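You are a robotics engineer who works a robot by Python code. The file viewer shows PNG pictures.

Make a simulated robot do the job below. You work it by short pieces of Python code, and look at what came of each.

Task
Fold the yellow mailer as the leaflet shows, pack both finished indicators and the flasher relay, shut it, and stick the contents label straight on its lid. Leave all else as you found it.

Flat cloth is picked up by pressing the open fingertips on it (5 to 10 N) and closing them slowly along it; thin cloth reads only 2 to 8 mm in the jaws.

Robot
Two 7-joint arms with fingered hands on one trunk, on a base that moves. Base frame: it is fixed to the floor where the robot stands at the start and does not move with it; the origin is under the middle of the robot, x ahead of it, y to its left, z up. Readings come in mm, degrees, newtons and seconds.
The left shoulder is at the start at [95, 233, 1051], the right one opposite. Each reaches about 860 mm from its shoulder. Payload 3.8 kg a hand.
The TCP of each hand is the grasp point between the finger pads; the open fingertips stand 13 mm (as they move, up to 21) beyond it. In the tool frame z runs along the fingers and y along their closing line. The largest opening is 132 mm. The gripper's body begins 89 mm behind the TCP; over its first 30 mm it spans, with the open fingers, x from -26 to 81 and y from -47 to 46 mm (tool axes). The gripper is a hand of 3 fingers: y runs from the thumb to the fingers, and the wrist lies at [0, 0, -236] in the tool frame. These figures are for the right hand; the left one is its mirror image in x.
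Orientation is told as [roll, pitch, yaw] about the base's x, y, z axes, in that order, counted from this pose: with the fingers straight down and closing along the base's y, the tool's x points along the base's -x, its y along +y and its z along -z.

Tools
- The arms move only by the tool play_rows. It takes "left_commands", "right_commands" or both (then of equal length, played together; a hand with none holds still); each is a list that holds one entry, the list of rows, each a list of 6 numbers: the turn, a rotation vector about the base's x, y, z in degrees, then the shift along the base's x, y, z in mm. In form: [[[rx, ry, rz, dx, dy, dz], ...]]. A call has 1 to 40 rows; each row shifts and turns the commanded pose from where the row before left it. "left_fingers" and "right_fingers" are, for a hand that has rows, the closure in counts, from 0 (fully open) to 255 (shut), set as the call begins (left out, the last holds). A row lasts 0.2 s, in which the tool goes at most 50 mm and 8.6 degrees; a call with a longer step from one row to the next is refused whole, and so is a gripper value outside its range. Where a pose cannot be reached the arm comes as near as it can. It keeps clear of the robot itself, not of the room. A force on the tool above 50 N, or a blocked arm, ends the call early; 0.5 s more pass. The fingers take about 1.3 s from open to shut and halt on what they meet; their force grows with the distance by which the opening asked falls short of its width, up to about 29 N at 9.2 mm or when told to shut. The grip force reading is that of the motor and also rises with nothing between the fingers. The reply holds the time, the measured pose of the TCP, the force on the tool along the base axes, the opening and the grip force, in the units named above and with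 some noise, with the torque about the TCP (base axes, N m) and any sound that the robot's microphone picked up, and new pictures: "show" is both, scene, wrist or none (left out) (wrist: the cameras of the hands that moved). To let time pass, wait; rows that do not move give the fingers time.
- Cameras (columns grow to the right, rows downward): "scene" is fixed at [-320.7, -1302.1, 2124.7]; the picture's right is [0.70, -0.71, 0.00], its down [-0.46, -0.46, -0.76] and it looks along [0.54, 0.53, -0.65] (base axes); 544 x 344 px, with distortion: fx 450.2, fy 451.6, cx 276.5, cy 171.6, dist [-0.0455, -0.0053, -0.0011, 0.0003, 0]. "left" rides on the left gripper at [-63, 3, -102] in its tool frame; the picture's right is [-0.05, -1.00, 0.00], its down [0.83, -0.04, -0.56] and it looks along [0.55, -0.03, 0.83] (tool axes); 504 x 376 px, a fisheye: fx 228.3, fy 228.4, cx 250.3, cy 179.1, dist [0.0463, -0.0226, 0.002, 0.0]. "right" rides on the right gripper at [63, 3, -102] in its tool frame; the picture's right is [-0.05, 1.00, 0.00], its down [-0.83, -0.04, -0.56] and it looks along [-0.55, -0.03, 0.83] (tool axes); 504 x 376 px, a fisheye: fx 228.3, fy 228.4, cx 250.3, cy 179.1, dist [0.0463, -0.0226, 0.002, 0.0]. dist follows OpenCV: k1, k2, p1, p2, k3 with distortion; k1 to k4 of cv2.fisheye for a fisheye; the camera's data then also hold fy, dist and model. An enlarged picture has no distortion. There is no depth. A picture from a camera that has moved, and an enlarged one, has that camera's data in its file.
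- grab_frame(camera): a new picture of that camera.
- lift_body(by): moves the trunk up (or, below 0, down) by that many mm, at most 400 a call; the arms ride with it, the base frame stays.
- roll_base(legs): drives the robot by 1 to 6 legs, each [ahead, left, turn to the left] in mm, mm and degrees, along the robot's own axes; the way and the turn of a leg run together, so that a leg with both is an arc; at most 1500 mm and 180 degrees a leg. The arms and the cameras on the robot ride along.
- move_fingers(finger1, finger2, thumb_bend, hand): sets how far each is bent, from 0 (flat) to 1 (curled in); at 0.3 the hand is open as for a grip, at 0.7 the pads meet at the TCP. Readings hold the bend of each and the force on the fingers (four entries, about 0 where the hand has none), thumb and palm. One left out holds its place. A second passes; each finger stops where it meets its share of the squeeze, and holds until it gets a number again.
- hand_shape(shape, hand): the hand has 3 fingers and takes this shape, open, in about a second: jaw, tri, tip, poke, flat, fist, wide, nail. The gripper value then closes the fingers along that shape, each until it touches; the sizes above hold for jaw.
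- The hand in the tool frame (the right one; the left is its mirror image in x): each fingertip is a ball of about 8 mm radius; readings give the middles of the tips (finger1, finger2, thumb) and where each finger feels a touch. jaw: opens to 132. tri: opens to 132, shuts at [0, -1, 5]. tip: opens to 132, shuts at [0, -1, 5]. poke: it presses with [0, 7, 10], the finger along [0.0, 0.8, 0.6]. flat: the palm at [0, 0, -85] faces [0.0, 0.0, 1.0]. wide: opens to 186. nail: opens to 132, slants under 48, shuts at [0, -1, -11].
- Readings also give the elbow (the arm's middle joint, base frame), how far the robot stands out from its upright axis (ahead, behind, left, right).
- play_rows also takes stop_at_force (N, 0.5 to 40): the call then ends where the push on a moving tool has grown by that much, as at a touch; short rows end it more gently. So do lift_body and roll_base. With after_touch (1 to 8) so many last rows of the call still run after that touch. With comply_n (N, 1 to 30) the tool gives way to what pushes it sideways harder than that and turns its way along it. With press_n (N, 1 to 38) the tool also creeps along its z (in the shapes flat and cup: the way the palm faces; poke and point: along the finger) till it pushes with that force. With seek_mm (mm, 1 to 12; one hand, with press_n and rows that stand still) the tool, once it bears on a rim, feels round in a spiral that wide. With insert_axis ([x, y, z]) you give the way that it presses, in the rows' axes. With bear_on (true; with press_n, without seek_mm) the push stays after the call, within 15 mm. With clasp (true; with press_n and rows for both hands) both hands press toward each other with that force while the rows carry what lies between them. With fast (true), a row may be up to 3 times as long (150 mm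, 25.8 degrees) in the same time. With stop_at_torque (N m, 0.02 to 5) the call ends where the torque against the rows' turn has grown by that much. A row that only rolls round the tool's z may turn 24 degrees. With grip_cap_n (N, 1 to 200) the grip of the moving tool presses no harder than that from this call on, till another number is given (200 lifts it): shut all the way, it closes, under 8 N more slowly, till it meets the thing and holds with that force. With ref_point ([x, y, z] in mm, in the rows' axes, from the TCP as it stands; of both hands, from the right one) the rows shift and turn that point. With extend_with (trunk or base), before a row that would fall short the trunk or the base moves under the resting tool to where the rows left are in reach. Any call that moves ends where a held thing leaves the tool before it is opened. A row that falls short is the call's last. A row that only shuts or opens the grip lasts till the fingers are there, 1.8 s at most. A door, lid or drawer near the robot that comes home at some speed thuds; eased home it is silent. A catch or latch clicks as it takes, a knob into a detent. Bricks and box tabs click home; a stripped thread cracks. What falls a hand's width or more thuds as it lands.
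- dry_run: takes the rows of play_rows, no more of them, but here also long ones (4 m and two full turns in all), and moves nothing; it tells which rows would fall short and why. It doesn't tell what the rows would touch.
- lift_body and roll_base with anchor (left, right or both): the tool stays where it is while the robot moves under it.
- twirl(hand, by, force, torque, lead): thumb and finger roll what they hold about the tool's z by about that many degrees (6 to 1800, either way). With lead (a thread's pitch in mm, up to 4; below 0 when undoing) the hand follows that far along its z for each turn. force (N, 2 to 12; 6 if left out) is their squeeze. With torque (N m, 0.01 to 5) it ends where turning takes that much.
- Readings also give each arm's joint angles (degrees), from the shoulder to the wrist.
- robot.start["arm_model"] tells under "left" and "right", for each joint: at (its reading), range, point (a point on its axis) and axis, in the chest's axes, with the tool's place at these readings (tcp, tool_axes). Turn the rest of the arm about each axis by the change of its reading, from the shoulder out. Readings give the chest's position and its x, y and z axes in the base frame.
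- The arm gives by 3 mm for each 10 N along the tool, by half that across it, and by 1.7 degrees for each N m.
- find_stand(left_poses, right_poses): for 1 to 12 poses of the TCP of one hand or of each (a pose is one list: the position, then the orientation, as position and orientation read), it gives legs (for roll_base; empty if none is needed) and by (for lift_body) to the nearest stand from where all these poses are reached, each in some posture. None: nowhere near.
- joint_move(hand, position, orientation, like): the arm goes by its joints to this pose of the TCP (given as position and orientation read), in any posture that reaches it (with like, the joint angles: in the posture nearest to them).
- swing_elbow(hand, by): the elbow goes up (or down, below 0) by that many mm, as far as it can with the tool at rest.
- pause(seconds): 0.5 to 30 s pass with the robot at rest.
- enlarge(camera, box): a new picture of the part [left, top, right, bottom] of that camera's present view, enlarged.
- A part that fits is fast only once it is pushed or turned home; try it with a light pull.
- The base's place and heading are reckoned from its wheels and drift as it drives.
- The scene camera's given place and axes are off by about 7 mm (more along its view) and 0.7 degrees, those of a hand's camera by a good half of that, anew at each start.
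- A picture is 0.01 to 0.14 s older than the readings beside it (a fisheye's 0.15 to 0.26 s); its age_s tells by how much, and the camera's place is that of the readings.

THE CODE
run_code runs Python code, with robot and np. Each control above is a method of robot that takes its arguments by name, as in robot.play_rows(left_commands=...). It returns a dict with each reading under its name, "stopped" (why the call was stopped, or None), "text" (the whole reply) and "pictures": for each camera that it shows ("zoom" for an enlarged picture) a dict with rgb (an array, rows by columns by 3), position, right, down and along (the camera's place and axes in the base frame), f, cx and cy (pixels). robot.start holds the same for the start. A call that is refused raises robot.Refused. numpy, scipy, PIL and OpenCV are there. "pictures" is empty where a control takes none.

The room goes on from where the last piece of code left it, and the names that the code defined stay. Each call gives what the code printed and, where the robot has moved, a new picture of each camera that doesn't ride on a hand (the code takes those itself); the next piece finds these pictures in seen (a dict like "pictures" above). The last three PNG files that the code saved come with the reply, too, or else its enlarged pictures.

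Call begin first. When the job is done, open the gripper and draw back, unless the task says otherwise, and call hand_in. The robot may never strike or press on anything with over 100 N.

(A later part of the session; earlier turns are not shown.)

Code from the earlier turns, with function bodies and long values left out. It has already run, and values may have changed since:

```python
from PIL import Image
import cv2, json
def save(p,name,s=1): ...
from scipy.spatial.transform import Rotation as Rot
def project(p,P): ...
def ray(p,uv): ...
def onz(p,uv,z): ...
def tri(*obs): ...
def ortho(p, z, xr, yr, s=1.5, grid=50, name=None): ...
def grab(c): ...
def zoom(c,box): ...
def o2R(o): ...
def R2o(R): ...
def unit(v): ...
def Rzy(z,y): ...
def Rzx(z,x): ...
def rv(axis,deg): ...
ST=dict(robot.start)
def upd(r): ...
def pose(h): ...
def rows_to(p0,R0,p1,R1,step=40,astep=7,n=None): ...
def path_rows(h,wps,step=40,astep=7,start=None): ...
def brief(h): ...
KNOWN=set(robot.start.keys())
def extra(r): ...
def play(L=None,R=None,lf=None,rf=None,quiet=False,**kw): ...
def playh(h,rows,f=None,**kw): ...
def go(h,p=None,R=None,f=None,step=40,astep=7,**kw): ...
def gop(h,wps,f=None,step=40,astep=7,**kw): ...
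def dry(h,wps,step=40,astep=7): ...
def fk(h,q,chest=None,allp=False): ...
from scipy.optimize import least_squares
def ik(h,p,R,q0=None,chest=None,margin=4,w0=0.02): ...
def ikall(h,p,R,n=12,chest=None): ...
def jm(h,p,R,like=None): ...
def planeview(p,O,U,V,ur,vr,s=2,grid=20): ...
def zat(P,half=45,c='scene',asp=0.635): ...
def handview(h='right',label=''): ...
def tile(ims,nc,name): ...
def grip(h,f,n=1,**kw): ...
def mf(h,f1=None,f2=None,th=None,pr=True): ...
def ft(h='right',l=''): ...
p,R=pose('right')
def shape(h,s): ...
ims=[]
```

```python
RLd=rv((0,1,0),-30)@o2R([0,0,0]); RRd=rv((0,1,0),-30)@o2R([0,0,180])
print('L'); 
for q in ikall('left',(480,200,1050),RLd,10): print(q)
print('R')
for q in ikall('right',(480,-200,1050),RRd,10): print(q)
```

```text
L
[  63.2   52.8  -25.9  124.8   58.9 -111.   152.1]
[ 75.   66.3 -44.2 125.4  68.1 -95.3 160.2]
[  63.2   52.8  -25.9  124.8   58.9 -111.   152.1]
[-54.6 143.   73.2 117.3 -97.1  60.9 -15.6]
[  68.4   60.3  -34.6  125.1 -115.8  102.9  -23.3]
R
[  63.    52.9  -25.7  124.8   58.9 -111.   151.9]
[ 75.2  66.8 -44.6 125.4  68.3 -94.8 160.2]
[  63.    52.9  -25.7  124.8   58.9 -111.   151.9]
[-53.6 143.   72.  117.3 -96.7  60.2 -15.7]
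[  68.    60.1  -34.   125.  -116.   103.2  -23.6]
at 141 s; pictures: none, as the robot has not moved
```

```python
for P,Rr in [((480,100,810),o2R([0,0,0])),((560,60,810),rv((0,1,0),-20)@o2R([0,0,0])),((400,50,830),Rzx((0.5,-0.7,-0.5),(0,0,-1))),((600,50,900),Rzx((0.0,-1,-0.3),(0,0,-1)))]:
    print(P,R2o(Rr))
    for q in ikall('left',P,Rr,8): print('  ',q,fk('left',q,allp=True)[2][3])
jm('right',(480,-280,1020),RRd,[85,65,-55,110,-110,85,-20])
go('left',(480,280,1020),RLd)
```

```text
(480, 100, 810) [0. 0. 0.]
   [  51.7   18.9  -29.8   87.1   38.9 -111.   135.2] [265.  289.7 961.2]
   [ 66.   34.9 -57.1  87.9  64.7 -92.5 149.9] [ 307.5  344.4 1046.1]
   [  51.7   18.9  -29.8   87.1   38.9 -111.   135.2] [265.  289.7 961.2]
   [ 112.9   31.9 -129.6   87.7  -61.7   40.6  -31.5] [ 351.   260.8 1263.1]
   [  51.7   18.9  -29.8   87.1   38.9 -111.   135.2] [265.  289.7 961.2]
   [  73.8   38.8  -69.6   88.1 -106.6   83.6  -26.7] [ 322.2  350.7 1087.7]
(560, 60, 810) [  0. -20.   0.]
   [ 46.7  -3.8  -9.9  81.8  -2.7 -97.8 113.6] [226.1 180.8 927.9]
   [ 65.9  27.7 -56.7  82.9  43.3 -83.2 151.4] [ 311.1  307.4 1030.9]
   [ 46.3 -17.2   6.4  81.8 160.   95.  -80.6] [202.9 118.9 933.5]
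   [ 54.8  16.4 -35.8  82.4  25.4 -93.2 136.9] [275.  269.2 968.7]
   [ 47.4  -0.4 -14.1  81.9   1.9 -97.9 117.5] [233.3 196.9 930.4]
   [ 46.6 -19.    8.8  81.8 -22.3 -94.3  97.6] [200.3 110.3 936.1]
   [  70.6   30.5  -64.4   83.1 -131.2   78.9  -24.4] [ 321.9  313.3 1056. ]
(400, 50, 830) [  0.  -59.8 -54.5]
   [  19.3   45.6  -39.5  123.5 -142.2   36.3  -87.3] [ 98.8 453.2 939.8]
   [ 36.4  58.  -62.  124.3  15.2 -26.6 128.8] [ 165.1  484.6 1012.1]
   [ 25.2  51.3 -47.6 123.8  31.  -31.5 105.1] [124.5 470.4 967.5]
   [  71.2   61.5 -104.4  124.5  -30.2  -31.1 -168. ] [ 260.9  460.9 1119.7]
   [  4.4  13.6 -12.9 122.7  45.3 -62.6  55.2] [ 13.2 311.7 856.2]
   [  3.  -19.    7.9 122.6  36.1 -85.9  27.8] [  3.7 141.7 865.6]
   [  19.4   45.7  -39.7  123.5 -142.4   36.1  -87. ] [ 99.4 453.7 940.4]
(600, 50, 900) [  0.  -73.3 -90. ]
   [ 74.7  34.6 -77.9  36.8 -11.   68.7 162.6] [ 327.1  327.7 1078.9]
   [  82.9   34.3 -106.    36.8   17.7   69.2  153. ] [ 339.1  317.  1108.3]
   [ 61.5  16.5   2.6  36.1  87.8 -88.1  -1.8] [ 303.7  275.7 1008.3]
   [  75.5   -0.1   80.5   36.8   10.8 -106.3  -17.5] [ 321.5  196.  1041.6]
R p [ 480.1 -279.6 1019.2] o [   0.1   30.  -179.9] F [ 0.7  0.4 -1.1] T [0.01, 0.01, -0.01] w 131.2 g 0.1 ff [0.0, 0.0, 0.0, 0.0, 0.0, 0.0] q [70, 83, -50, 126, -109, 77, -28]
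   >> left joints allow a turn about the tool's z of: [160.0, -210.0] | the left forearm leant on something, up to 63 N | hardest press of base, trunk or arm so far: 56 N | stops so far: 1 | stopped in row 4 (left hand): the arm was blocked (forearm on something outside); the commanded pose is now the measured one
STOPPED stopped in row 4 (left hand): the arm was blocked (forearm on something outside); the commanded pose is now the measured one
L p [ 526.8  183.  1060.2] o [ -0.5 -33.4  -0.5] F [ 1.3 -0.8  0.5] T [0.0, 0.03, -0.05] w 132.0 g 0.0 ff [0.0, 0.0, 0.1, 0.0, 0.0, 0.1] q [93, 69, -68, 118, -110, 79, -18]
at 147 s; hardest press of base, trunk or arm so far: 56 N; pictures: scene
```

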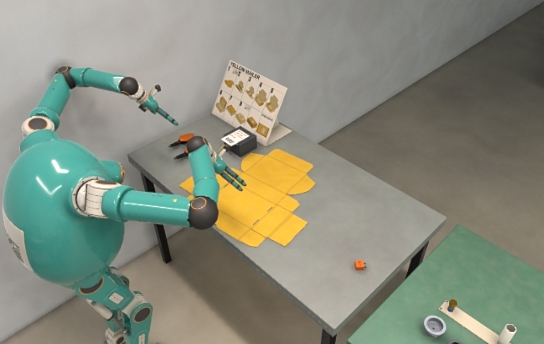

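```python
print('elbow at touch',ST['left_elbow'],ST['stands out'])
go('left',(540,120,1070),RLd)
print(ST['left_elbow'],ST['right_elbow'],ST['stands out'])
r=upd(robot.roll_base(legs=[[0,-350,0]])); print(r['text'])
```

```text
elbow at touch [268.4, 455.8, 1246.8] [551.0, 280.0, 520.0, 588.0]
   >> left joints allow a turn about the tool's z of: [160.0, -200.0] | hardest press of base, trunk or arm so far: 56 N | stops so far: 1
L p [ 539.6  120.8 1068.7] o [  0.  -30.1   0.2] F [-0.2  0.2  0.1] T [0.0, 0.02, 0.0] w 132.0 g 0.1 ff [0.1, 0.0, 0.1, 0.0, 0.0, 0.1] q [98, 56, -68, 108, -108, 86, -16]
[310.1, 399.0, 1246.2] [185.0, -522.5, 1209.9] [563.0, 280.0, 456.0, 588.0]
t: 151.0
left_position: [539.2, -228.2, 1069.9]
left_orientation: [0.0, -30.2, -0.1]
left_wrist_force: [0.5, 0.4, -0.6]
left_torque: [-0.01, 0.0, 0.01]
left_grip_width: 132.0
left_gripper_force: 0.1
left_shape: jaw
left_bend: [0.3, 0.3, 0.3]
left_finger forces: [0.1, 0.1, 0.0, 0.0, 0.0, 0.0]
left_fingertips: [[-12.3, 73.5, 5.2], [12.0, 73.7, 4.8], [-0.3, -75.3, 4.5]]
left_joint angles: [98.2, 56.6, -68.5, 108.4, -107.8, 85.4, -15.9]
left_elbow: [313.5, 49.3, 1247.0]
right_position: [479.9, -628.5, 1020.6]
right_orientation: [-0.1, 29.9, 179.8]
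right_wrist_force: [-0.7, 0.0, 0.0]
right_torque: [-0.03, -0.04, -0.02]
right_grip_width: 131.2
right_gripper_force: 0.0
right_shape: jaw
right_bend: [0.3, 0.3, 0.3]
right_finger forces: [0.0, 0.1, 0.0, 0.1, 0.0, 0.0]
right_fingertips: [[11.6, 74.3, 5.2], [-12.3, 73.8, 5.3], [-0.1, -76.2, 4.0]]
right_joint angles: [70.1, 83.4, -50.4, 125.8, -109.2, 77.3, -28.1]
right_elbow: [184.2, -871.8, 1210.0]
trunk travel left (down, up): [-473.0, 9.0]
robot x, y, heading: [0.9, -348.9, -0.4]
stands out: [563.0, 280.0, 458.0, 587.0]
chest position: [-10.1, -347.5, 1176.8]
chest axes: [[0.9862, -0.0054, -0.1654], [0.0054, 1.0, -0.0005], [0.1654, -0.0004, 0.9862]]
hardest press of base, trunk or arm so far: 56 N
stops so far: 1
at 151 s; hardest press of base, trunk or arm so far: 56 N; pictures: scene
```

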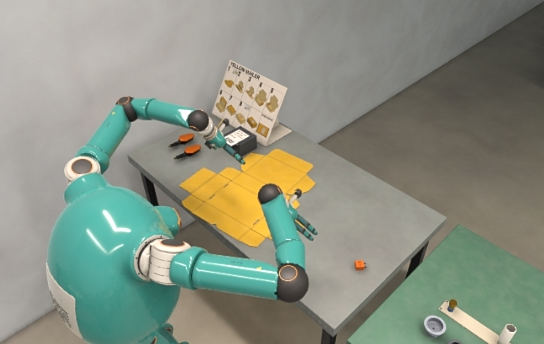

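```python
CAL=[]
def snap(h,keep=True):
    upd(robot.pause(seconds=0.5)); p=grab(h); p['tcp']=pose(h); p['hand']=h
    if keep: CAL.append(p)
    return p
def tips(h):
    p,R=pose(h); return p+np.array(ST[h+'_fingertips'])@R.T
snap('left'); snap('right')
RDr=o2R([0,0,180]); RDl=o2R([0,0,0])
go('right',(520,-640,850),RDr,f=200)
print(tips('right'))
r=playh('right',[[0,0,0,0,0,-2]]*25,stop_at_force=2.5)
print(r['text'])
print(tips('right'))
```

```text
>> right joints allow a turn about the tool's z of: [230.0, -120.0] | hardest press of base, trunk or arm so far: 56 N | stops so far: 1
R p [ 521.5 -641.   849.9] o [  0.2  -0.2 180. ] F [ 0.3 -0.1 -0.3] T [-0.03, -0.03, 0.01] w 59.5 g 0.1 ff [0.1, 0.0, 0.0, 0.1, 0.0, 0.1] q [69, 59, -62, 83, -100, 84, -52]
[[ 533.9 -672.5  845.1]
 [ 509.3 -673.8  844.5]
 [ 521.4 -596.8  844.5]]
   >> right joints allow a turn about the tool's z of: [230.0, -120.0] | hardest press of base, trunk or arm so far: 56 N | stops so far: 1 | stopped in row 20 (right hand): the force on the tool changed by as much as was asked; the commanded pose now lies on the row's line, as far along as the tool got
STOPPED stopped in row 20 (right hand): the force on the tool changed by as much as was asked; the commanded pose now lies on the row's line, as far along as the tool got
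R p [ 520.3 -639.2  814.3] o [  0.2   0.  179.9] F [-0.4  0.4  0.1] T [-0.01, -0.03, 0.0] w 28.3 g 0.1 ff [0.1, 0.0, 0.0, 0.1, 0.2, 0.1] q [67, 57, -63, 81, -102, 80, -53]
t: 158.1
left_position: [539.7, -229.8, 1069.0]
left_orientation: [0.1, -30.2, -0.1]
left_wrist_force: [0.6, 0.1, 0.0]
left_torque: [-0.02, 0.01, -0.01]
left_grip_width: 132.0
left_gripper_force: 0.2
left_shape: jaw
left_bend: [0.3, 0.3, 0.3]
left_finger forces: [0.0, 0.0, 0.1, 0.0, 0.0, 0.0]
left_fingertips: [[-12.3, 73.5, 5.2], [12.0, 73.7, 4.8], [-0.3, -75.3, 4.5]]
left_joint angles: [98.2, 56.6, -68.5, 108.4, -107.8, 85.4, -15.9]
left_elbow: [313.5, 49.3, 1247.0]
right_position: [520.3, -639.2, 814.3]
right_orientation: [0.2, 0.0, 179.9]
right_wrist_force: [-0.4, 0.4, 0.1]
right_torque: [-0.01, -0.03, 0.0]
right_grip_width: 28.3
right_gripper_force: 0.1
right_shape: jaw
right_bend: [0.62, 0.61, 0.61]
right_finger forces: [0.1, 0.0, 0.0, 0.1, 0.2, 0.1]
right_fingertips: [[12.2, 22.0, 5.2], [-12.3, 22.5, 4.4], [0.1, -23.4, 3.3]]
right_joint angles: [66.7, 56.6, -63.1, 81.0, -101.7, 80.4, -52.9]
right_elbow: [270.4, -793.7, 1104.8]
right joints allow a turn about the tool's z of: [230.0, -120.0]
trunk travel left (down, up): [-473.0, 9.0]
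robot x, y, heading: [0.9, -349.2, -0.4]
stands out: [608.0, 280.0, 457.0, 512.0]
chest position: [-9.7, -347.8, 1176.1]
chest axes: [[0.9862, -0.0053, -0.1656], [0.0054, 1.0, 0.0], [0.1656, -0.0009, 0.9862]]
hardest press of base, trunk or arm so far: 56 N
stops so far: 1
stopped in row 20 (right hand): the force on the tool changed by as much as was asked; the commanded pose now lies on the row's line, as far along as the tool got
[[ 532.5 -661.2  809.2]
 [ 508.  -661.7  810. ]
 [ 520.4 -615.8  810.9]]
at 158 s; hardest press of base, trunk or arm so far: 56 N; pictures: scene
```

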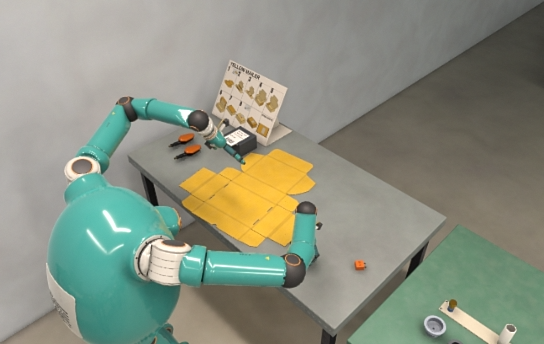

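```python
KNOWN|={'left_mean force','right_mean force',"left joints allow a turn about the tool's z of","right joints allow a turn about the tool's z of",'hardest press of base, trunk or arm so far','stops so far'}
def F(h): 
    return np.array(ST.get(h+'_mean force',ST[h+'_wrist_force']))
for i in range(9):
    r=playh('right',[[0,0,0,0,0,-1]]+[[0]*6]*3,quiet=True)
    print(pose('right')[0],tips('right')[:,2],F('right'),ST['right_finger forces'])
    if F('right')[2]>6: break
print([k for k in r.keys()])
go('right',(520,-640,900))
```

```text
[ 520.3 -639.1  814.2] [809.1 809.9 810.8] [ 0.1 -0.1  2.1] [0.0, 1.0, 0.0, 0.0, 1.6, 0.0]
[ 520.3 -639.   814.1] [809.  809.8 810.7] [-0.3 -0.4  5. ] [0.0, 2.1, 0.0, 0.0, 2.7, 0.1]
[ 520.3 -639.   814.1] [809.  809.8 810.7] [-0.5 -1.   4.6] [0.0, 2.0, 0.0, 0.0, 2.6, 0.1]
[ 520.3 -639.1  814. ] [808.9 809.6 810.6] [ 0.3 -0.3  8. ] [0.4, 2.4, 0.0, 0.0, 5.8, 0.1]
['stopped', 'text', 't', 'left_position', 'left_orientation', 'left_wrist_force', 'left_mean force', 'left_torque', 'left_grip_width', 'left_gripper_force', 'left_shape', 'left_bend', 'left_finger forces', 'left_fingertips', 'left_joint angles', 'left_elbow', 'right_position', 'right_orientation', 'right_wrist_force', 'right_mean force', 'right_torque', 'right_grip_width', 'right_gripper_force', 'right_shape', 'right_bend', 'right_finger forces', 'right_fingertips', 'right_touch', 'right_joint angles', 'right_elbow', "right joints allow a turn about the tool's z of", 'trunk travel left (down, up)', 'robot x, y, heading', 'stands out', 'chest position', 'chest axes', 'hardest press of base, trunk or arm so far', 'stops so far', 'pictures']
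R p [ 518.9 -642.1  896.5] o [ -0.1  -0.1 179.9] F [0.1 0.  0.2] T [-0.02, -0.01, -0.02] w 29.4 g 0.0 ff [0.1, 0.0, 0.0, 0.0, 0.0, 0.0] q [72, 62, -60, 86, -96, 88, -52]
at 163 s; hardest press of base, trunk or arm so far: 56 N; pictures: scene
```

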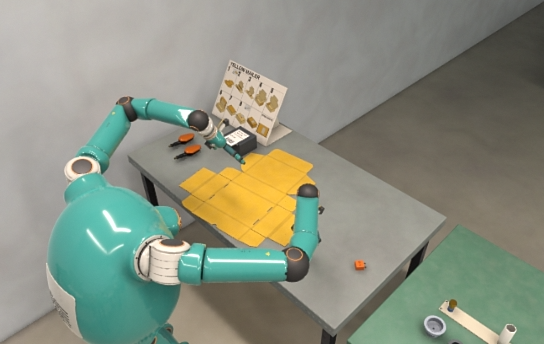

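```python
ZT=800.5
CMD={}
def sync(h): CMD[h]=pose(h)
sync('left'); sync('right')
def apply_rows(pr,rows):
    p,R=pr; p=p.copy()
    for w in rows:
        R=Rot.from_rotvec(w[:3],degrees=True).as_matrix()@R; p=p+np.array(w[3:])
    return p,R
def play(L=None,R=None,lf=None,rf=None,quiet=False,**kw):
    n=max(len(L or []),len(R or []))
    if L is not None: L=[list(map(float,x)) for x in L]+[[0.]*6]*(n-len(L))
    if R is not None: R=[list(map(float,x)) for x in R]+[[0.]*6]*(n-len(R))
    for i in range(0,n,40):
        a=dict(kw)
        if L is not None:
            a['left_commands']=[L[i:i+40]]
            if lf is not None: a['left_fingers']=int(lf)
        if R is not None:
            a['right_commands']=[R[i:i+40]]
            if rf is not None: a['right_fingers']=int(rf)
        for k in ('left_mean force','right_mean force','left_touch','right_touch'): ST.pop(k,None)
        r=upd(robot.play_rows(**a))
        for h,X in(('left',L),('right',R)):
            if X is not None:
                if r['stopped'] or 'press_n' in kw or 'comply_n' in kw or 'short' in r['text']: sync(h)
                else: CMD[h]=apply_rows(CMD[h],X[i:i+40])
        if not r['stopped']: extra(r)
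        else:
            print('STOPPED',r['stopped']); break
    if not quiet:
        if L is not None: brief('left')
        if R is not None: brief('right')
    return r
KNOWN|={'left_touch','right_touch'}
def path_rows(h,wps,step=40,astep=7,start=None):
    p,R=CMD[h] if start is None else start; rows=[]
    for q,Q in wps:
        q=p if q is None else np.asarray(q,float); Q=R if Q is None else Q
        rows+=rows_to(p,R,q,Q,step,astep); p,R=q,Q
    return rows
def jm(h,p,R,like=None):
    a=dict(hand=h,position=[float(x) for x in p],orientation=[float(x) for x in R2o(R)])
    if like is not None: a['like']=[float(x) for x in like]
    r=upd(robot.joint_move(**a)); extra(r); brief(h); CMD[h]=(np.array(p,float),R); return r
def brief(h):
    print(h[0].upper(),'p',np.array(ST[h+'_position']),'err',pose(h)[0]-CMD[h][0] if h in CMD else '','o',np.array(ST[h+'_orientation']),'F',F(h),'w',ST[h+'_grip_width'],'ff',ST[h+'_finger forces'],'q',np.round(ST[h+'_joint angles']).astype(int).tolist())
def tilt(pitch,yaw,h):
    # hand leaning: pitch = fingers swung forward from straight down; yaw = heading of that lean; camera on the upper side
    return rv((0,0,1),yaw)@rv((0,1,0),-pitch)@o2R([0,0,0 if h=='left' else 180])
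go('right',(560,-560,1000),tilt(35,30,'right'),f=0); grip('right',0,quiet=True); snap('right')
go('left',(620,-150,960),tilt(35,-20,'left')); snap('left')
go('left',(500,-60,920),tilt(35,-60,'left')); snap('left')
go('left',(680,-140,940),tilt(50,-30,'left')); snap('left')
go('left',(450,50,1000),tilt(30,-20,'left'))
go('right',(560,-380,930),tilt(35,10,'right')); snap('right')
go('right',(540,-380,930),tilt(40,75,'right')); snap('right')
go('right',(700,-330,940),tilt(50,30,'right')); snap('right')
tile([c['rgb'] for c in CAL],3,'a.png')
```

```text
R p [ 560.8 -559.  1001.5] err [0.8 1.  1.5] o [   0.3   35.1 -150.1] F [-0.2 -1.2 -0.1] w 130.5 ff [0.0, 0.1, 0.0, 0.0, 0.0, 0.0] q [69, 70, -50, 108, -106, 64, -66]
L p [ 622.2 -148.7  960.1] err [2.2 1.3 0.1] o [  0.2 -35.1 -20. ] F [-0.2  0.6  0.1] w 132.0 ff [0.1, 0.0, 0.0, 0.1, 0.0, 0.0] q [81, 64, -70, 96, -111, 55, -53]
L p [500.4 -59.1 919.9] err [ 0.4  0.9 -0.1] o [  0.3 -35.3 -60.3] F [-0.2 -0.7 -0.1] w 132.0 ff [0.0, 0.0, 0.0, 0.0, 0.0, 0.0] q [61, 85, -62, 101, -68, 46, -130]
L p [ 683.5 -137.2  939.2] err [ 3.5  2.8 -0.8] o [  0.  -50.1 -30.1] F [-0.1  0.2  0. ] w 132.0 ff [0.1, 0.1, 0.0, 0.0, 0.0, 0.0] q [74, 62, -71, 82, -105, 30, -76]
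L p [451.1  52.3 999.8] err [ 1.1  2.3 -0.2] o [ -0.3 -30.  -19.7] F [ 0.3  0.3 -0.4] w 132.0 ff [0.0, 0.0, 0.0, 0.0, 0.0, 0.0] q [70, 109, -69, 119, -83, 44, -80]
R p [ 559.2 -378.6  931.2] err [-0.8  1.4  1.2] o [   0.2   35.  -169.9] F [ 0.6 -0.3 -0.6] w 130.5 ff [0.0, 0.0, 0.0, 0.0, 0.0, 0.0] q [76, 37, -62, 101, -136, 82, -23]
R p [ 540.4 -379.4  929.5] err [ 0.4  0.6 -0.5] o [  -0.1   40.2 -104.9] F [-0.1  0.2  0.3] w 130.5 ff [0.0, 0.0, 0.0, 0.0, 0.0, 0.1] q [72, 48, -58, 90, -87, 55, -117]
R p [ 700.8 -327.1  939.6] err [ 0.8  2.9 -0.4] o [   0.    50.  -149.9] F [ 0.5 -0.5  0.1] w 130.5 ff [0.0, 0.0, 0.0, 0.1, 0.0, 0.0] q [79, 28, -61, 68, -132, 45, -58]
at 181 s; hardest press of base, trunk or arm so far: 56 N; pictures: scene, a.png
```

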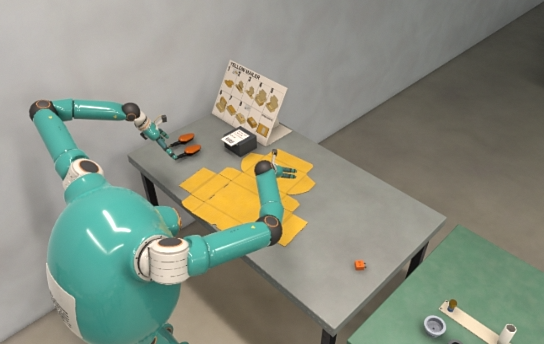

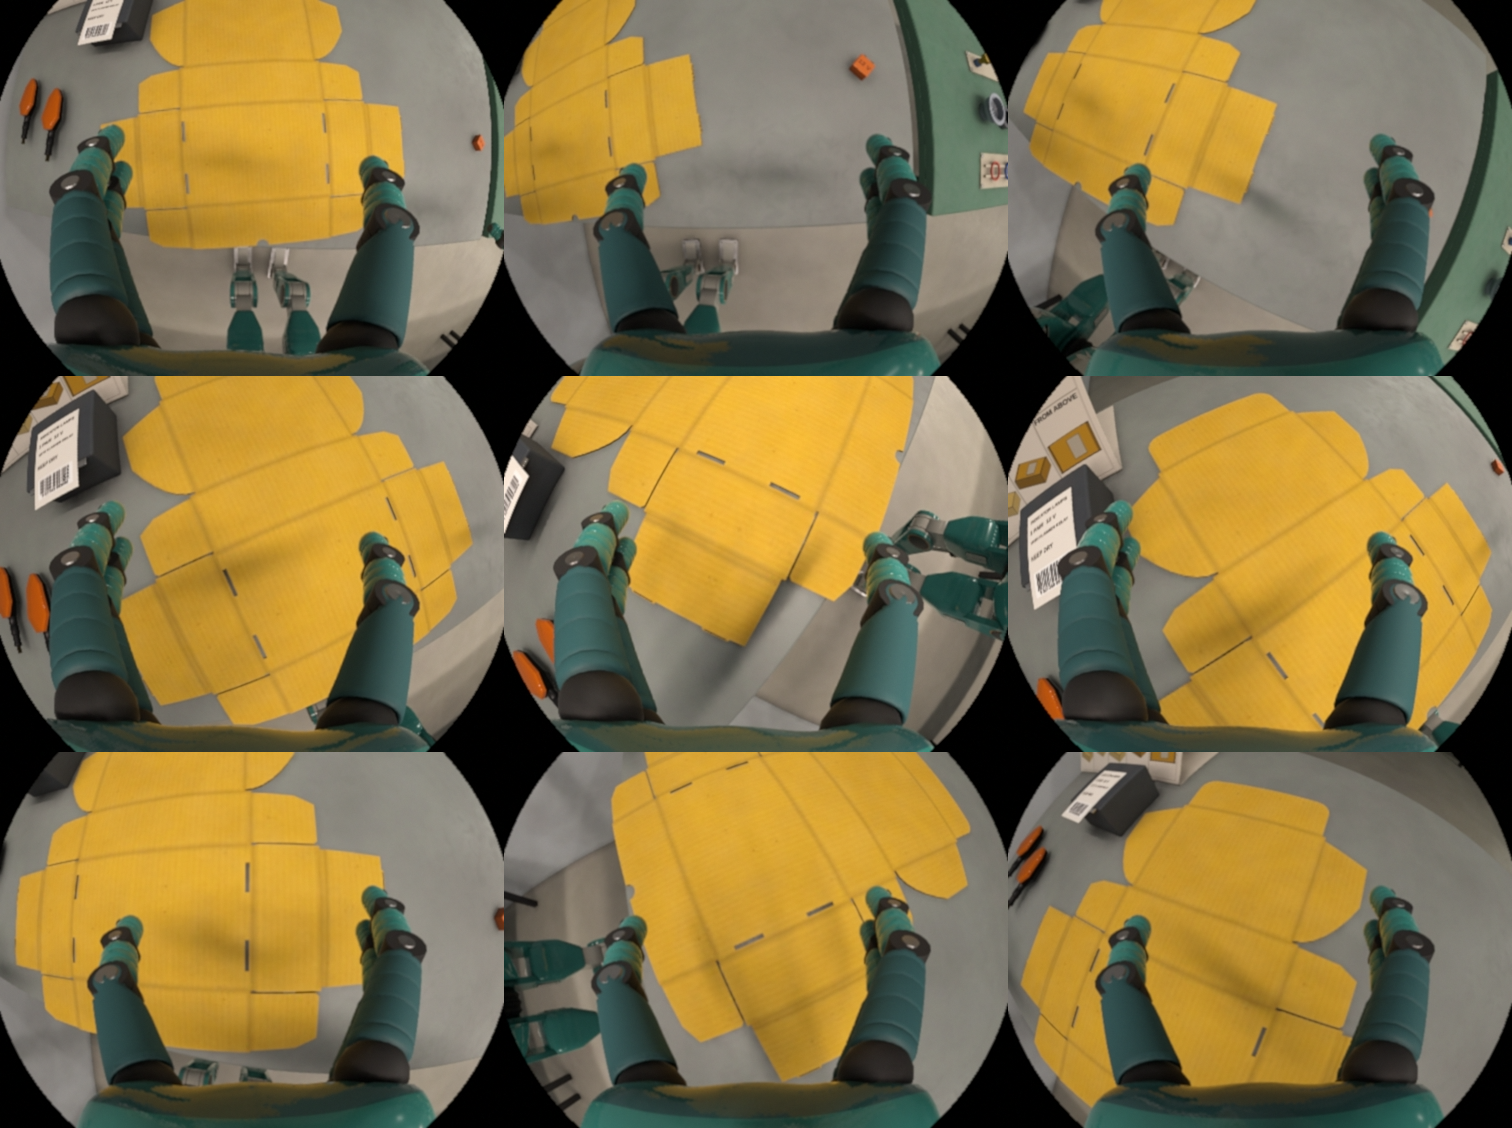

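```python
go('right',(420,-800,950),tilt(20,0,'right'))
upd(robot.pause(seconds=0.5))
ZB=zoom('scene',[172,140,332,256]); save(ZB,'b.png',2)
ZQ=[zoom('scene',b) for b in ([175,140,265,200],[235,140,325,200],[175,190,265,250],[235,190,325,250])]
def ymask(rgb):
    a=rgb.astype(float); s=a.sum(-1)+30
    return (a[...,0]-a[...,2])/s, (a[...,1]-a[...,2])/s
def contour_pts(p):
    from skimage import measure
    return None
def edgepts(p,minarea=300):
    rgb=p['rgb']; a=rgb.astype(np.float32)
    yv=(a[...,0]+a[...,1])/2-a[...,2]
    hsv=cv2.cvtColor(rgb,cv2.COLOR_RGB2HSV)
    core=(hsv[...,0]>=17)&(hsv[...,0]<=28)&(hsv[...,1]>140)&(hsv[...,2]>110)
    lev=np.median(yv[core]); s=4
    big=cv2.resize(yv,None,fx=s,fy=s,interpolation=cv2.INTER_CUBIC)>lev*0.5
    n,lab,st,_=cv2.connectedComponentsWithStats(big.astype(np.uint8))
    cb=cv2.resize(core.astype(np.uint8),None,fx=s,fy=s,interpolation=cv2.INTER_NEAREST)>0
    keep=np.zeros_like(big)
    for i in range(1,n):
        if st[i,4]>minarea*s*s*4 and cb[lab==i].mean()>0.7: keep|=lab==i
    cs,_=cv2.findContours(keep.astype(np.uint8),cv2.RETR_EXTERNAL,cv2.CHAIN_APPROX_NONE)
    pts=np.concatenate([c[:,0] for c in cs]).astype(float)[::6]; pts=(pts+0.5)/s-0.5
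    bad=((a[...,1]>a[...,0]+8)|(a.max(-1)<70)).astype(np.uint8); 
    bad=cv2.morphologyEx(bad,cv2.MORPH_OPEN,np.ones((3,3),np.uint8)); bad[[0,-1],:]=1; bad[:,[0,-1]]=1
    bad=cv2.dilate(bad,np.ones((11,11),np.uint8))
    ok=bad[np.clip(np.round(pts[:,1]).astype(int),0,rgb.shape[0]-1),np.clip(np.round(pts[:,0]).astype(int),0,rgb.shape[1]-1)]==0
    return pts[ok]
def rays_cam(p,uv):
    uv=np.asarray(uv,float); u=(uv[:,0]-p['cx'])/p['f']; v=(uv[:,1]-p['cy'])/p.get('fy',p['f'])
    if p.get('model')=='fisheye':
        td=np.hypot(u,v)+1e-12; th=td.copy(); k=p['dist']
        for i in range(30): th=td/(1+k[0]*th**2+k[1]*th**4+k[2]*th**6+k[3]*th**8)
        return np.stack([u/td*np.sin(th),v/td*np.sin(th),np.cos(th)],1)
    return np.stack([u,v,np.ones_like(u)],1)
def camR(p): return np.stack([p['right'],p['down'],p['along']],1)
EP=[edgepts(c) for c in CAL]; ES=[edgepts(z) for z in ZQ]
print([len(e) for e in EP],[len(e) for e in ES])
import matplotlib
print(matplotlib.__version__)
```

```text
R p [ 419.7 -799.2  950. ] err [-0.3  0.8 -0. ] o [  -0.1   20.1 -179.9] F [-0.6 -0.2  0.3] w 130.5 ff [0.1, 0.0, 0.0, 0.0, 0.0, 0.0] q [48, 107, -51, 117, -91, 54, -59]
[434, 327, 439, 543, 441, 699, 526, 440, 569] [529, 582, 591, 675]
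Traceback (most recent call last):
  File "code28", line 41, in <module>
    import matplotlib
ModuleNotFoundError: No module named 'matplotlib'
at 185 s; hardest press of base, trunk or arm so far: 56 N; pictures: scene, b.png
```

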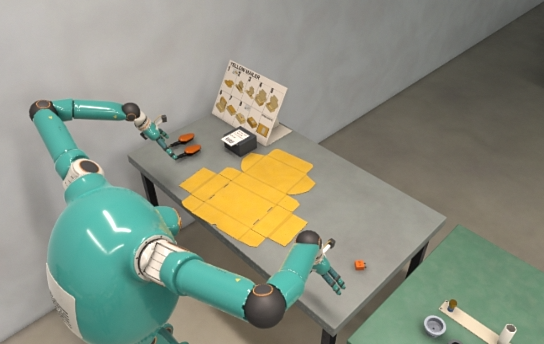

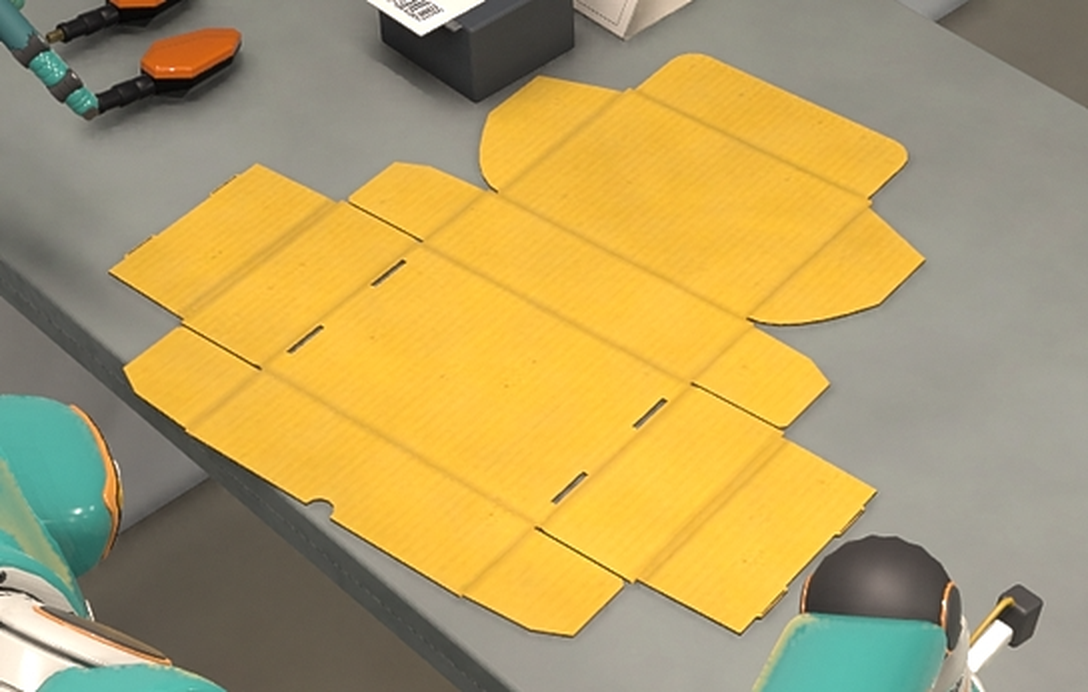

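```python
from scipy.spatial import cKDTree
def corr(p,x):
    q=dict(p); R=camR(p); R2=R@Rot.from_rotvec(x[:3],degrees=True).as_matrix()
    q['position']=p['position']+R@x[3:6]; q['right'],q['down'],q['along']=R2.T; return q
def toplane(p,d,z):
    D=d@camR(p).T; return (p['position']+D*((z-p['position'][2])/D[:,2])[:,None])[:,:2]
DE=[rays_cam(c,e) for c,e in zip(CAL,EP)]; DS=[rays_cam(c,e) for c,e in zip(ZQ,ES)]
ZP=802.5
def sets(x):
    S=np.concatenate([toplane(corr(z,x[:6]),d,ZP) for z,d in zip(ZQ,DS)])
    H=[toplane(corr(c,x[6:12] if c['hand']=='left' else x[12:18]),d,ZP) for c,d in zip(CAL,DE)]
    return S,H
x=np.zeros(18); 
S,H=sets(x)
# coarse: scene shift
best=None
Hall=np.concatenate(H)
for a in np.arange(-1.5,1.5,0.15):
    for b in np.arange(-1.5,1.5,0.15):
        xx=x.copy(); xx[:2]=a,b
        S=np.concatenate([toplane(corr(z,xx[:6]),d,ZP) for z,d in zip(ZQ,DS)])
        c=np.minimum(cKDTree(S).query(Hall[::5])[0],10).mean()
        if best is None or c<best[0]: best=(c,xx)
x=best[1]; print(best)
pri=np.r_[[.7]*3,[7,7,12],[.4]*3,[4]*3,[.4]*3,[4]*3]
for it in range(12):
    S,H=sets(x); T=cKDTree(S); Hall=np.concatenate(H)
    nb=T.query(S,k=8)[1]; C=S[nb]-S[nb].mean(1,keepdims=True); w,V=np.linalg.eigh(np.einsum('nki,nkj->nij',C,C)); N=V[:,:,0]
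    dd,ii=T.query(Hall); ok=(dd<max(3,10-it))&(w[ii,0]<0.15*w[ii,1])
    def res(x):
        S,H=sets(x); Hall=np.concatenate(H)
        return np.r_[((Hall-S[ii])*N[ii]).sum(1)[ok]/4,x/pri]
    s=least_squares(res,x,loss='soft_l1',f_scale=0.5); x=s.x
print(np.round(x,2).tolist(),ok.mean(),np.std(res(x)[:-18])*4)
XC={'scene':x[:6],'left':x[6:12],'right':x[12:18]}
S,H=sets(x)
im=np.full((1300,1300,3),255,np.uint8)
cols=[(255,0,0),(0,160,0),(0,0,255),(255,0,255),(0,200,200),(200,120,0),(120,0,200),(100,100,100),(0,80,120)]
for P,c in list(zip(H,cols))+[(S,(0,0,0))]:
    for X,Y in P: cv2.circle(im,(int((80-Y)*2),int((1010-X)*2)),1 if c!=(0,0,0) else 0,c,-1)
Image.fromarray(im).save('a.png')
```

```text
(np.float64(4.570281670822773), array([0.4, 0.7, 0. , 0. , 0. , 0. , 0. , 0. , 0. , 0. , 0. , 0. , 0. , 0. , 0. , 0. , 0. , 0. ]))
[0.51, 0.44, 0.48, 9.09, 4.8, 4.77, -0.4, 0.14, -0.51, 3.9, 1.65, 4.71, 0.31, 0.19, 0.33, 0.84, 0.21, -6.14] 0.9198732458125849 0.7089004719358225
at 185 s; hardest press of base, trunk or arm so far: 56 N; pictures: a.png
```

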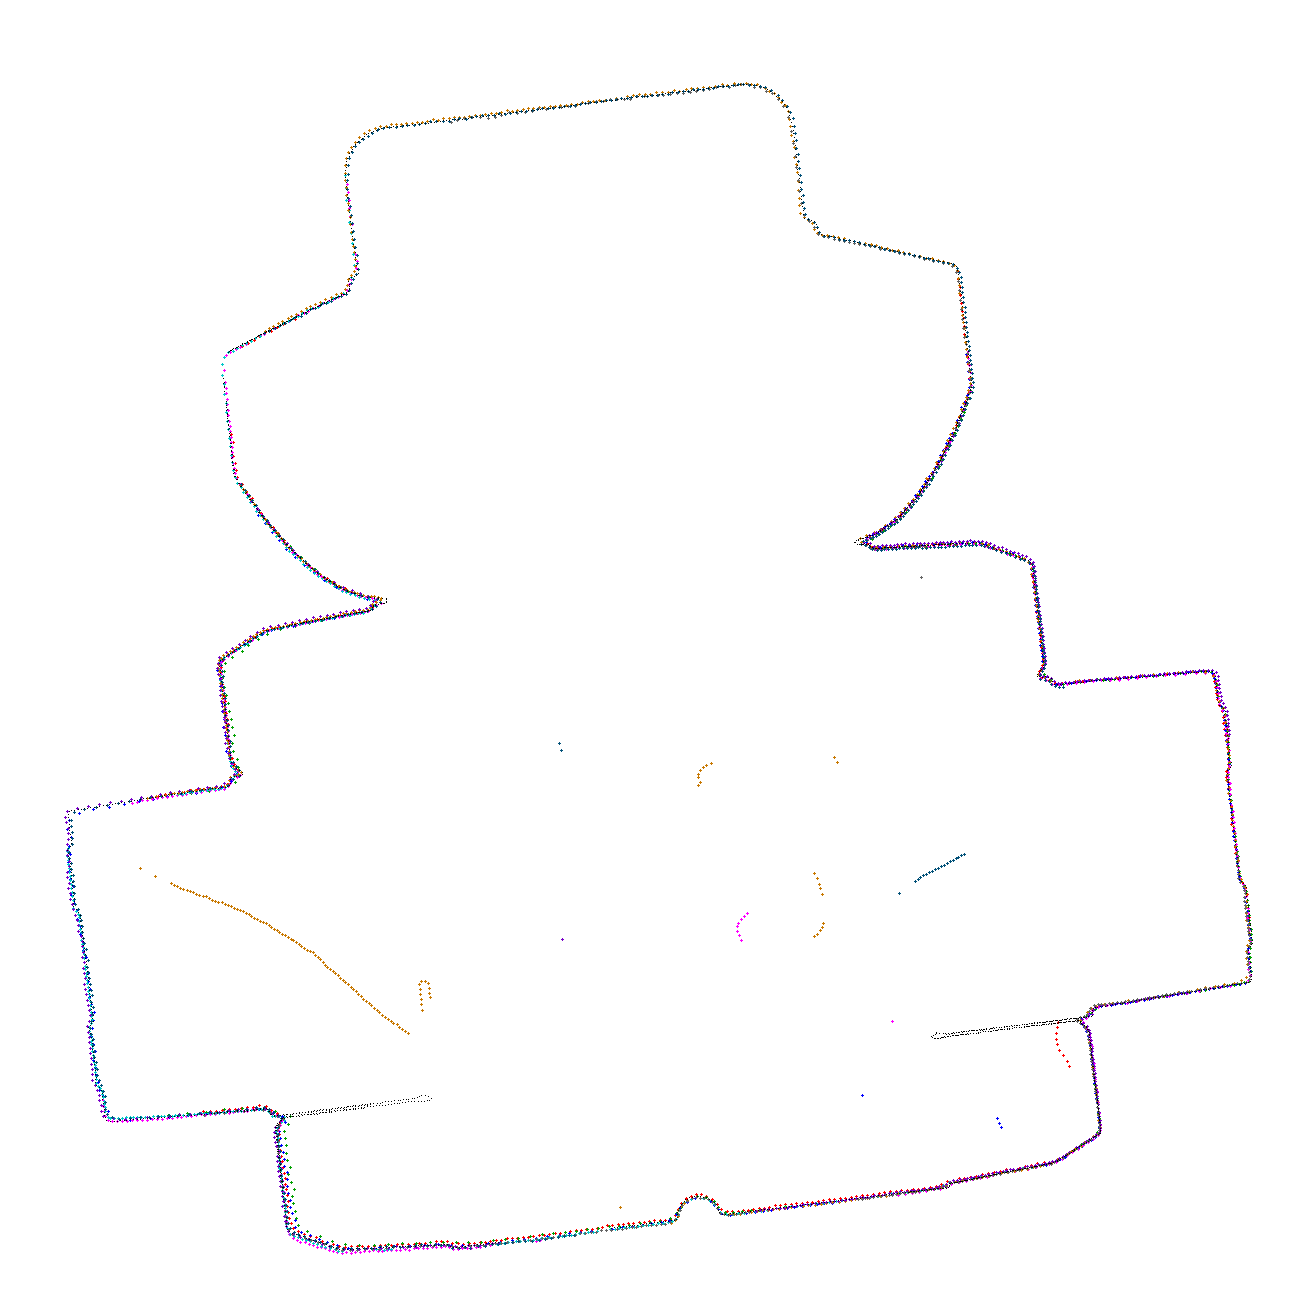

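```python
def grab(c): return corr(robot.grab_frame(camera=c)['pictures'][c],XC[c])
def zoom(c,box):
    z=robot.enlarge(camera=c,box=[int(b) for b in box])['pictures']['zoom']
    return corr(z,XC[c])
S0=grab('scene')
ZQc=[corr(z,XC['scene']) for z in ZQ]
ang=6.9
# blank frame: u toward the lid (about +x), v to the left (about +y)
def B2(ang): a=np.radians(ang); return np.array([np.cos(a),np.sin(a),0]),np.array([-np.sin(a),np.cos(a),0])
U,V=B2(ang)
O=np.array([1010-920/2,80-662/2,ZP])
def mosaic(ps,O,U,V,ur,vr,s,grid):
    acc=0;wt=0
    for p in ps:
        im=planeview(p,O,U,V,ur,vr,s,0).astype(float)
        q=dict(p); w=np.zeros(p['rgb'].shape,np.uint8); w[3:-3,3:-3]=255; q['rgb']=w
        m=(planeview(q,O,U,V,ur,vr,s,0)>250).astype(float); acc=acc+im*m; wt=wt+m
    im=(acc/np.maximum(wt,1)).astype(np.uint8); ov=im.copy()
    for u in np.arange(np.ceil(ur[0]/grid)*grid,ur[1],grid):
        c=int(round((u-ur[0])*s)); cv2.line(ov,(c,0),(c,im.shape[0]),(0,0,255),1)
        for m in(im,ov): cv2.putText(m,str(int(u)),(c+1,10),0,0.33,(255,0,0),1)
    for v in np.arange(np.ceil(vr[0]/grid)*grid,vr[1],grid):
        c=int(round((vr[1]-v)*s)); cv2.line(ov,(0,c),(im.shape[1],c),(0,0,255),1)
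        for m in(im,ov): cv2.putText(m,str(int(v)),(1,c-1),0,0.33,(255,0,0),1)
    return cv2.addWeighted(im,0.85,ov,0.15,0)
im=mosaic(ZQc,O,-V,U,(-310,310),(-180,420),2.2,20); Image.fromarray(im).save('a.png')
```

```text
at 185 s; hardest press of base, trunk or arm so far: 56 N; pictures: a.png
```

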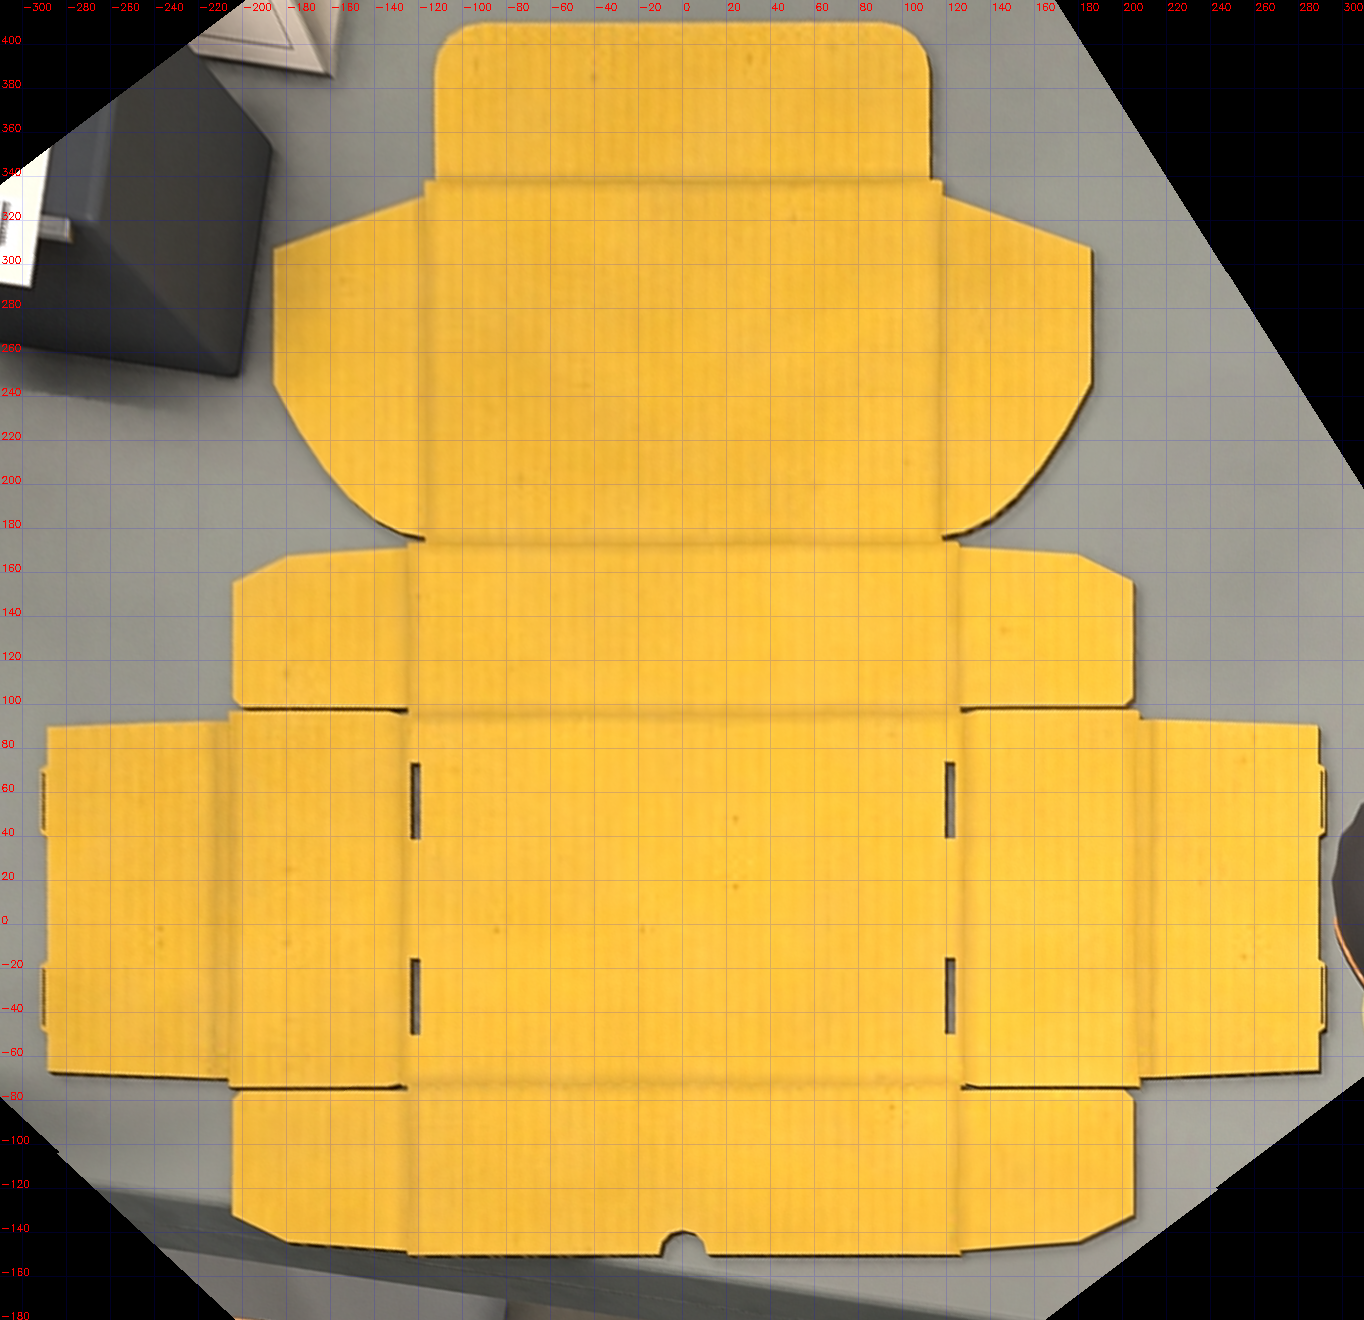

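```python
HW=84.;HL=127.;HH=77.7;LID=165.;HE=125.6;HG=117.5
PAN={}
def addp(n,par,poly,hp=None,hd=None): PAN[n]=dict(par=par,poly=np.array([[a,b,0.] for a,b in poly]),hp=None if hp is None else np.array([hp[0],hp[1],0.]),hd=None if hd is None else np.array([hd[0],hd[1],0.]))
# hd = outward direction of the panel in the flat blank; a positive angle lifts it
addp('base',None,[(-HW,-HL),(HW,-HL),(HW,HL),(-HW,HL)])
addp('f','base',[(-HW,-HE),(-HW,HE),(-HW-HH,HE),(-HW-HH,-HE)],(-HW,0),(-1,0))
addp('b','base',[(HW,-HE),(HW,HE),(HW+HH,HE),(HW+HH,-HE)],(HW,0),(1,0))
U0=HW+HH
addp('l','b',[(U0,-HG),(U0,HG),(U0+LID,HG),(U0+LID,-HG)],(U0,0),(1,0))
U1=U0+LID
addp('t','l',[(U1,-112.5),(U1,112.5),(U1+50,112.5),(U1+65,106),(U1+71.3,91),(U1+71.3,-91),(U1+65,-106),(U1+50,-112.5)],(U1,0),(1,0))
for sn,s_ in(('L',1),('R',-1)):
    for w,sg in(('f',-1),('b',1)):
        addp('e'+w+sn,w,[(sg*(HW+a),s_*(HE+b)) for a,b in[(2.7,0),(2.7,75),(7,79),(60,79),(72.5,54),(76,0)]],(0,s_*HE),(0,s_))
    addp('s'+sn,'base',[(-85.3,s_*HL),(85.3,s_*HL),(85.3,s_*206.2),(-85.3,s_*206.2)],(0,s_*HL),(0,s_))
    addp('p'+sn,'s'+sn,[(-81.7,s_*206.2),(81.7,s_*206.2),(81.4,s_*212.6),(-81.4,s_*212.6)],(0,s_*206.2),(0,s_))
    addp('i'+sn,'p'+sn,[(a,s_*b) for a,b in[(-81.4,212.6),(81.4,212.6),(78.5,288.6),(60,288.6),(59,292),(30,292),(29,288.6),(-29,288.6),(-30,292),(-59,292),(-60,288.6),(-78.5,288.6)]],(0,s_*212.6),(0,s_))
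    addp('w'+sn,'l',[(U0+a,s_*(HG+b)) for a,b in[(2.5,0),(4,11),(10,23),(21,35),(34,46),(52,57),(73,68),(134,68),(158,0)]],(0,s_*HG),(0,s_))
BOX=dict(x=0,y=0,z=ZT+1.2,yaw=6.9,roll=0,pitch=0,**{k:0. for k in PAN if k!='base'})
c=O+U*11.6-V*0.7; BOX['x'],BOX['y']=c[0],c[1]
def frames(B):
    T={'base':(Rot.from_euler('xyz',[B['roll'],B['pitch'],B['yaw']],degrees=True).as_matrix(),np.array([B['x'],B['y'],B['z']]))}
    for n,P in PAN.items():
        if n=='base': continue
        Rp,tp=T[P['par']]; Ri=rv(np.cross(P['hd'],[0,0,1]),B[n]); T[n]=(Rp@Ri,Rp@(P['hp']-Ri@P['hp'])+tp)
    return T
def polys(B):
    T=frames(B); return {n:PAN[n]['poly']@T[n][0].T+T[n][1] for n in PAN}
def bw(q,B=None,n='base'):
    R,t=frames(B or BOX)[n]; return R@np.array(q,float)+t
def bd(d,B=None,n='base'): return frames(B or BOX)[n][0]@np.array(d,float)
def wb(P,B=None,n='base'):
    R,t=frames(B or BOX)[n]; return (np.array(P,float)-t)@R
def overlay(p,B=None,s=2,col=(255,0,0),only=None):
    im=cv2.resize(p['rgb'],None,fx=s,fy=s,interpolation=cv2.INTER_CUBIC)
    for n,Q in polys(B or BOX).items():
        if only and n not in only: continue
        for a,b in zip(Q,np.roll(Q,-1,0)):
            P=a+(b-a)*np.linspace(0,1,12)[:,None]
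            if ((P-p['position'])@p['along']).min()<5: continue
            uv=(project(p,P)+0.5)*s-0.5
            cv2.polylines(im,[np.round(uv*8).astype(np.int32)],False,col,1,cv2.LINE_AA,3)
    return im
def sv(im,name): Image.fromarray(im).save(name)
ZBc=corr(ZB,XC['scene'])
sv(overlay(ZBc),'a.png'); print(BOX)
ZA=zoom('scene',[110,60,460,340]); ortho(ZA,ZT,(330,1150),(-1000,450),s=0.9,grid=50,name='b.png')
c2=corr(CAL[1],XC['right']); ortho(c2,ZT,(330,480),(-1000,-200),s=1.6,grid=20,name='c.png')
```

```text
{'x': np.float64(561.6000809535658), 'y': np.float64(-250.30134280886872), 'z': 801.7, 'yaw': 6.9, 'roll': 0, 'pitch': 0, 'f': 0.0, 'b': 0.0, 'l': 0.0, 't': 0.0, 'efL': 0.0, 'ebL': 0.0, 'sL': 0.0, 'pL': 0.0, 'iL': 0.0, 'wL': 0.0, 'efR': 0.0, 'ebR': 0.0, 'sR': 0.0, 'pR': 0.0, 'iR': 0.0, 'wR': 0.0}
at 185 s; hardest press of base, trunk or arm so far: 56 N; pictures: a.png, b.png, c.png
```

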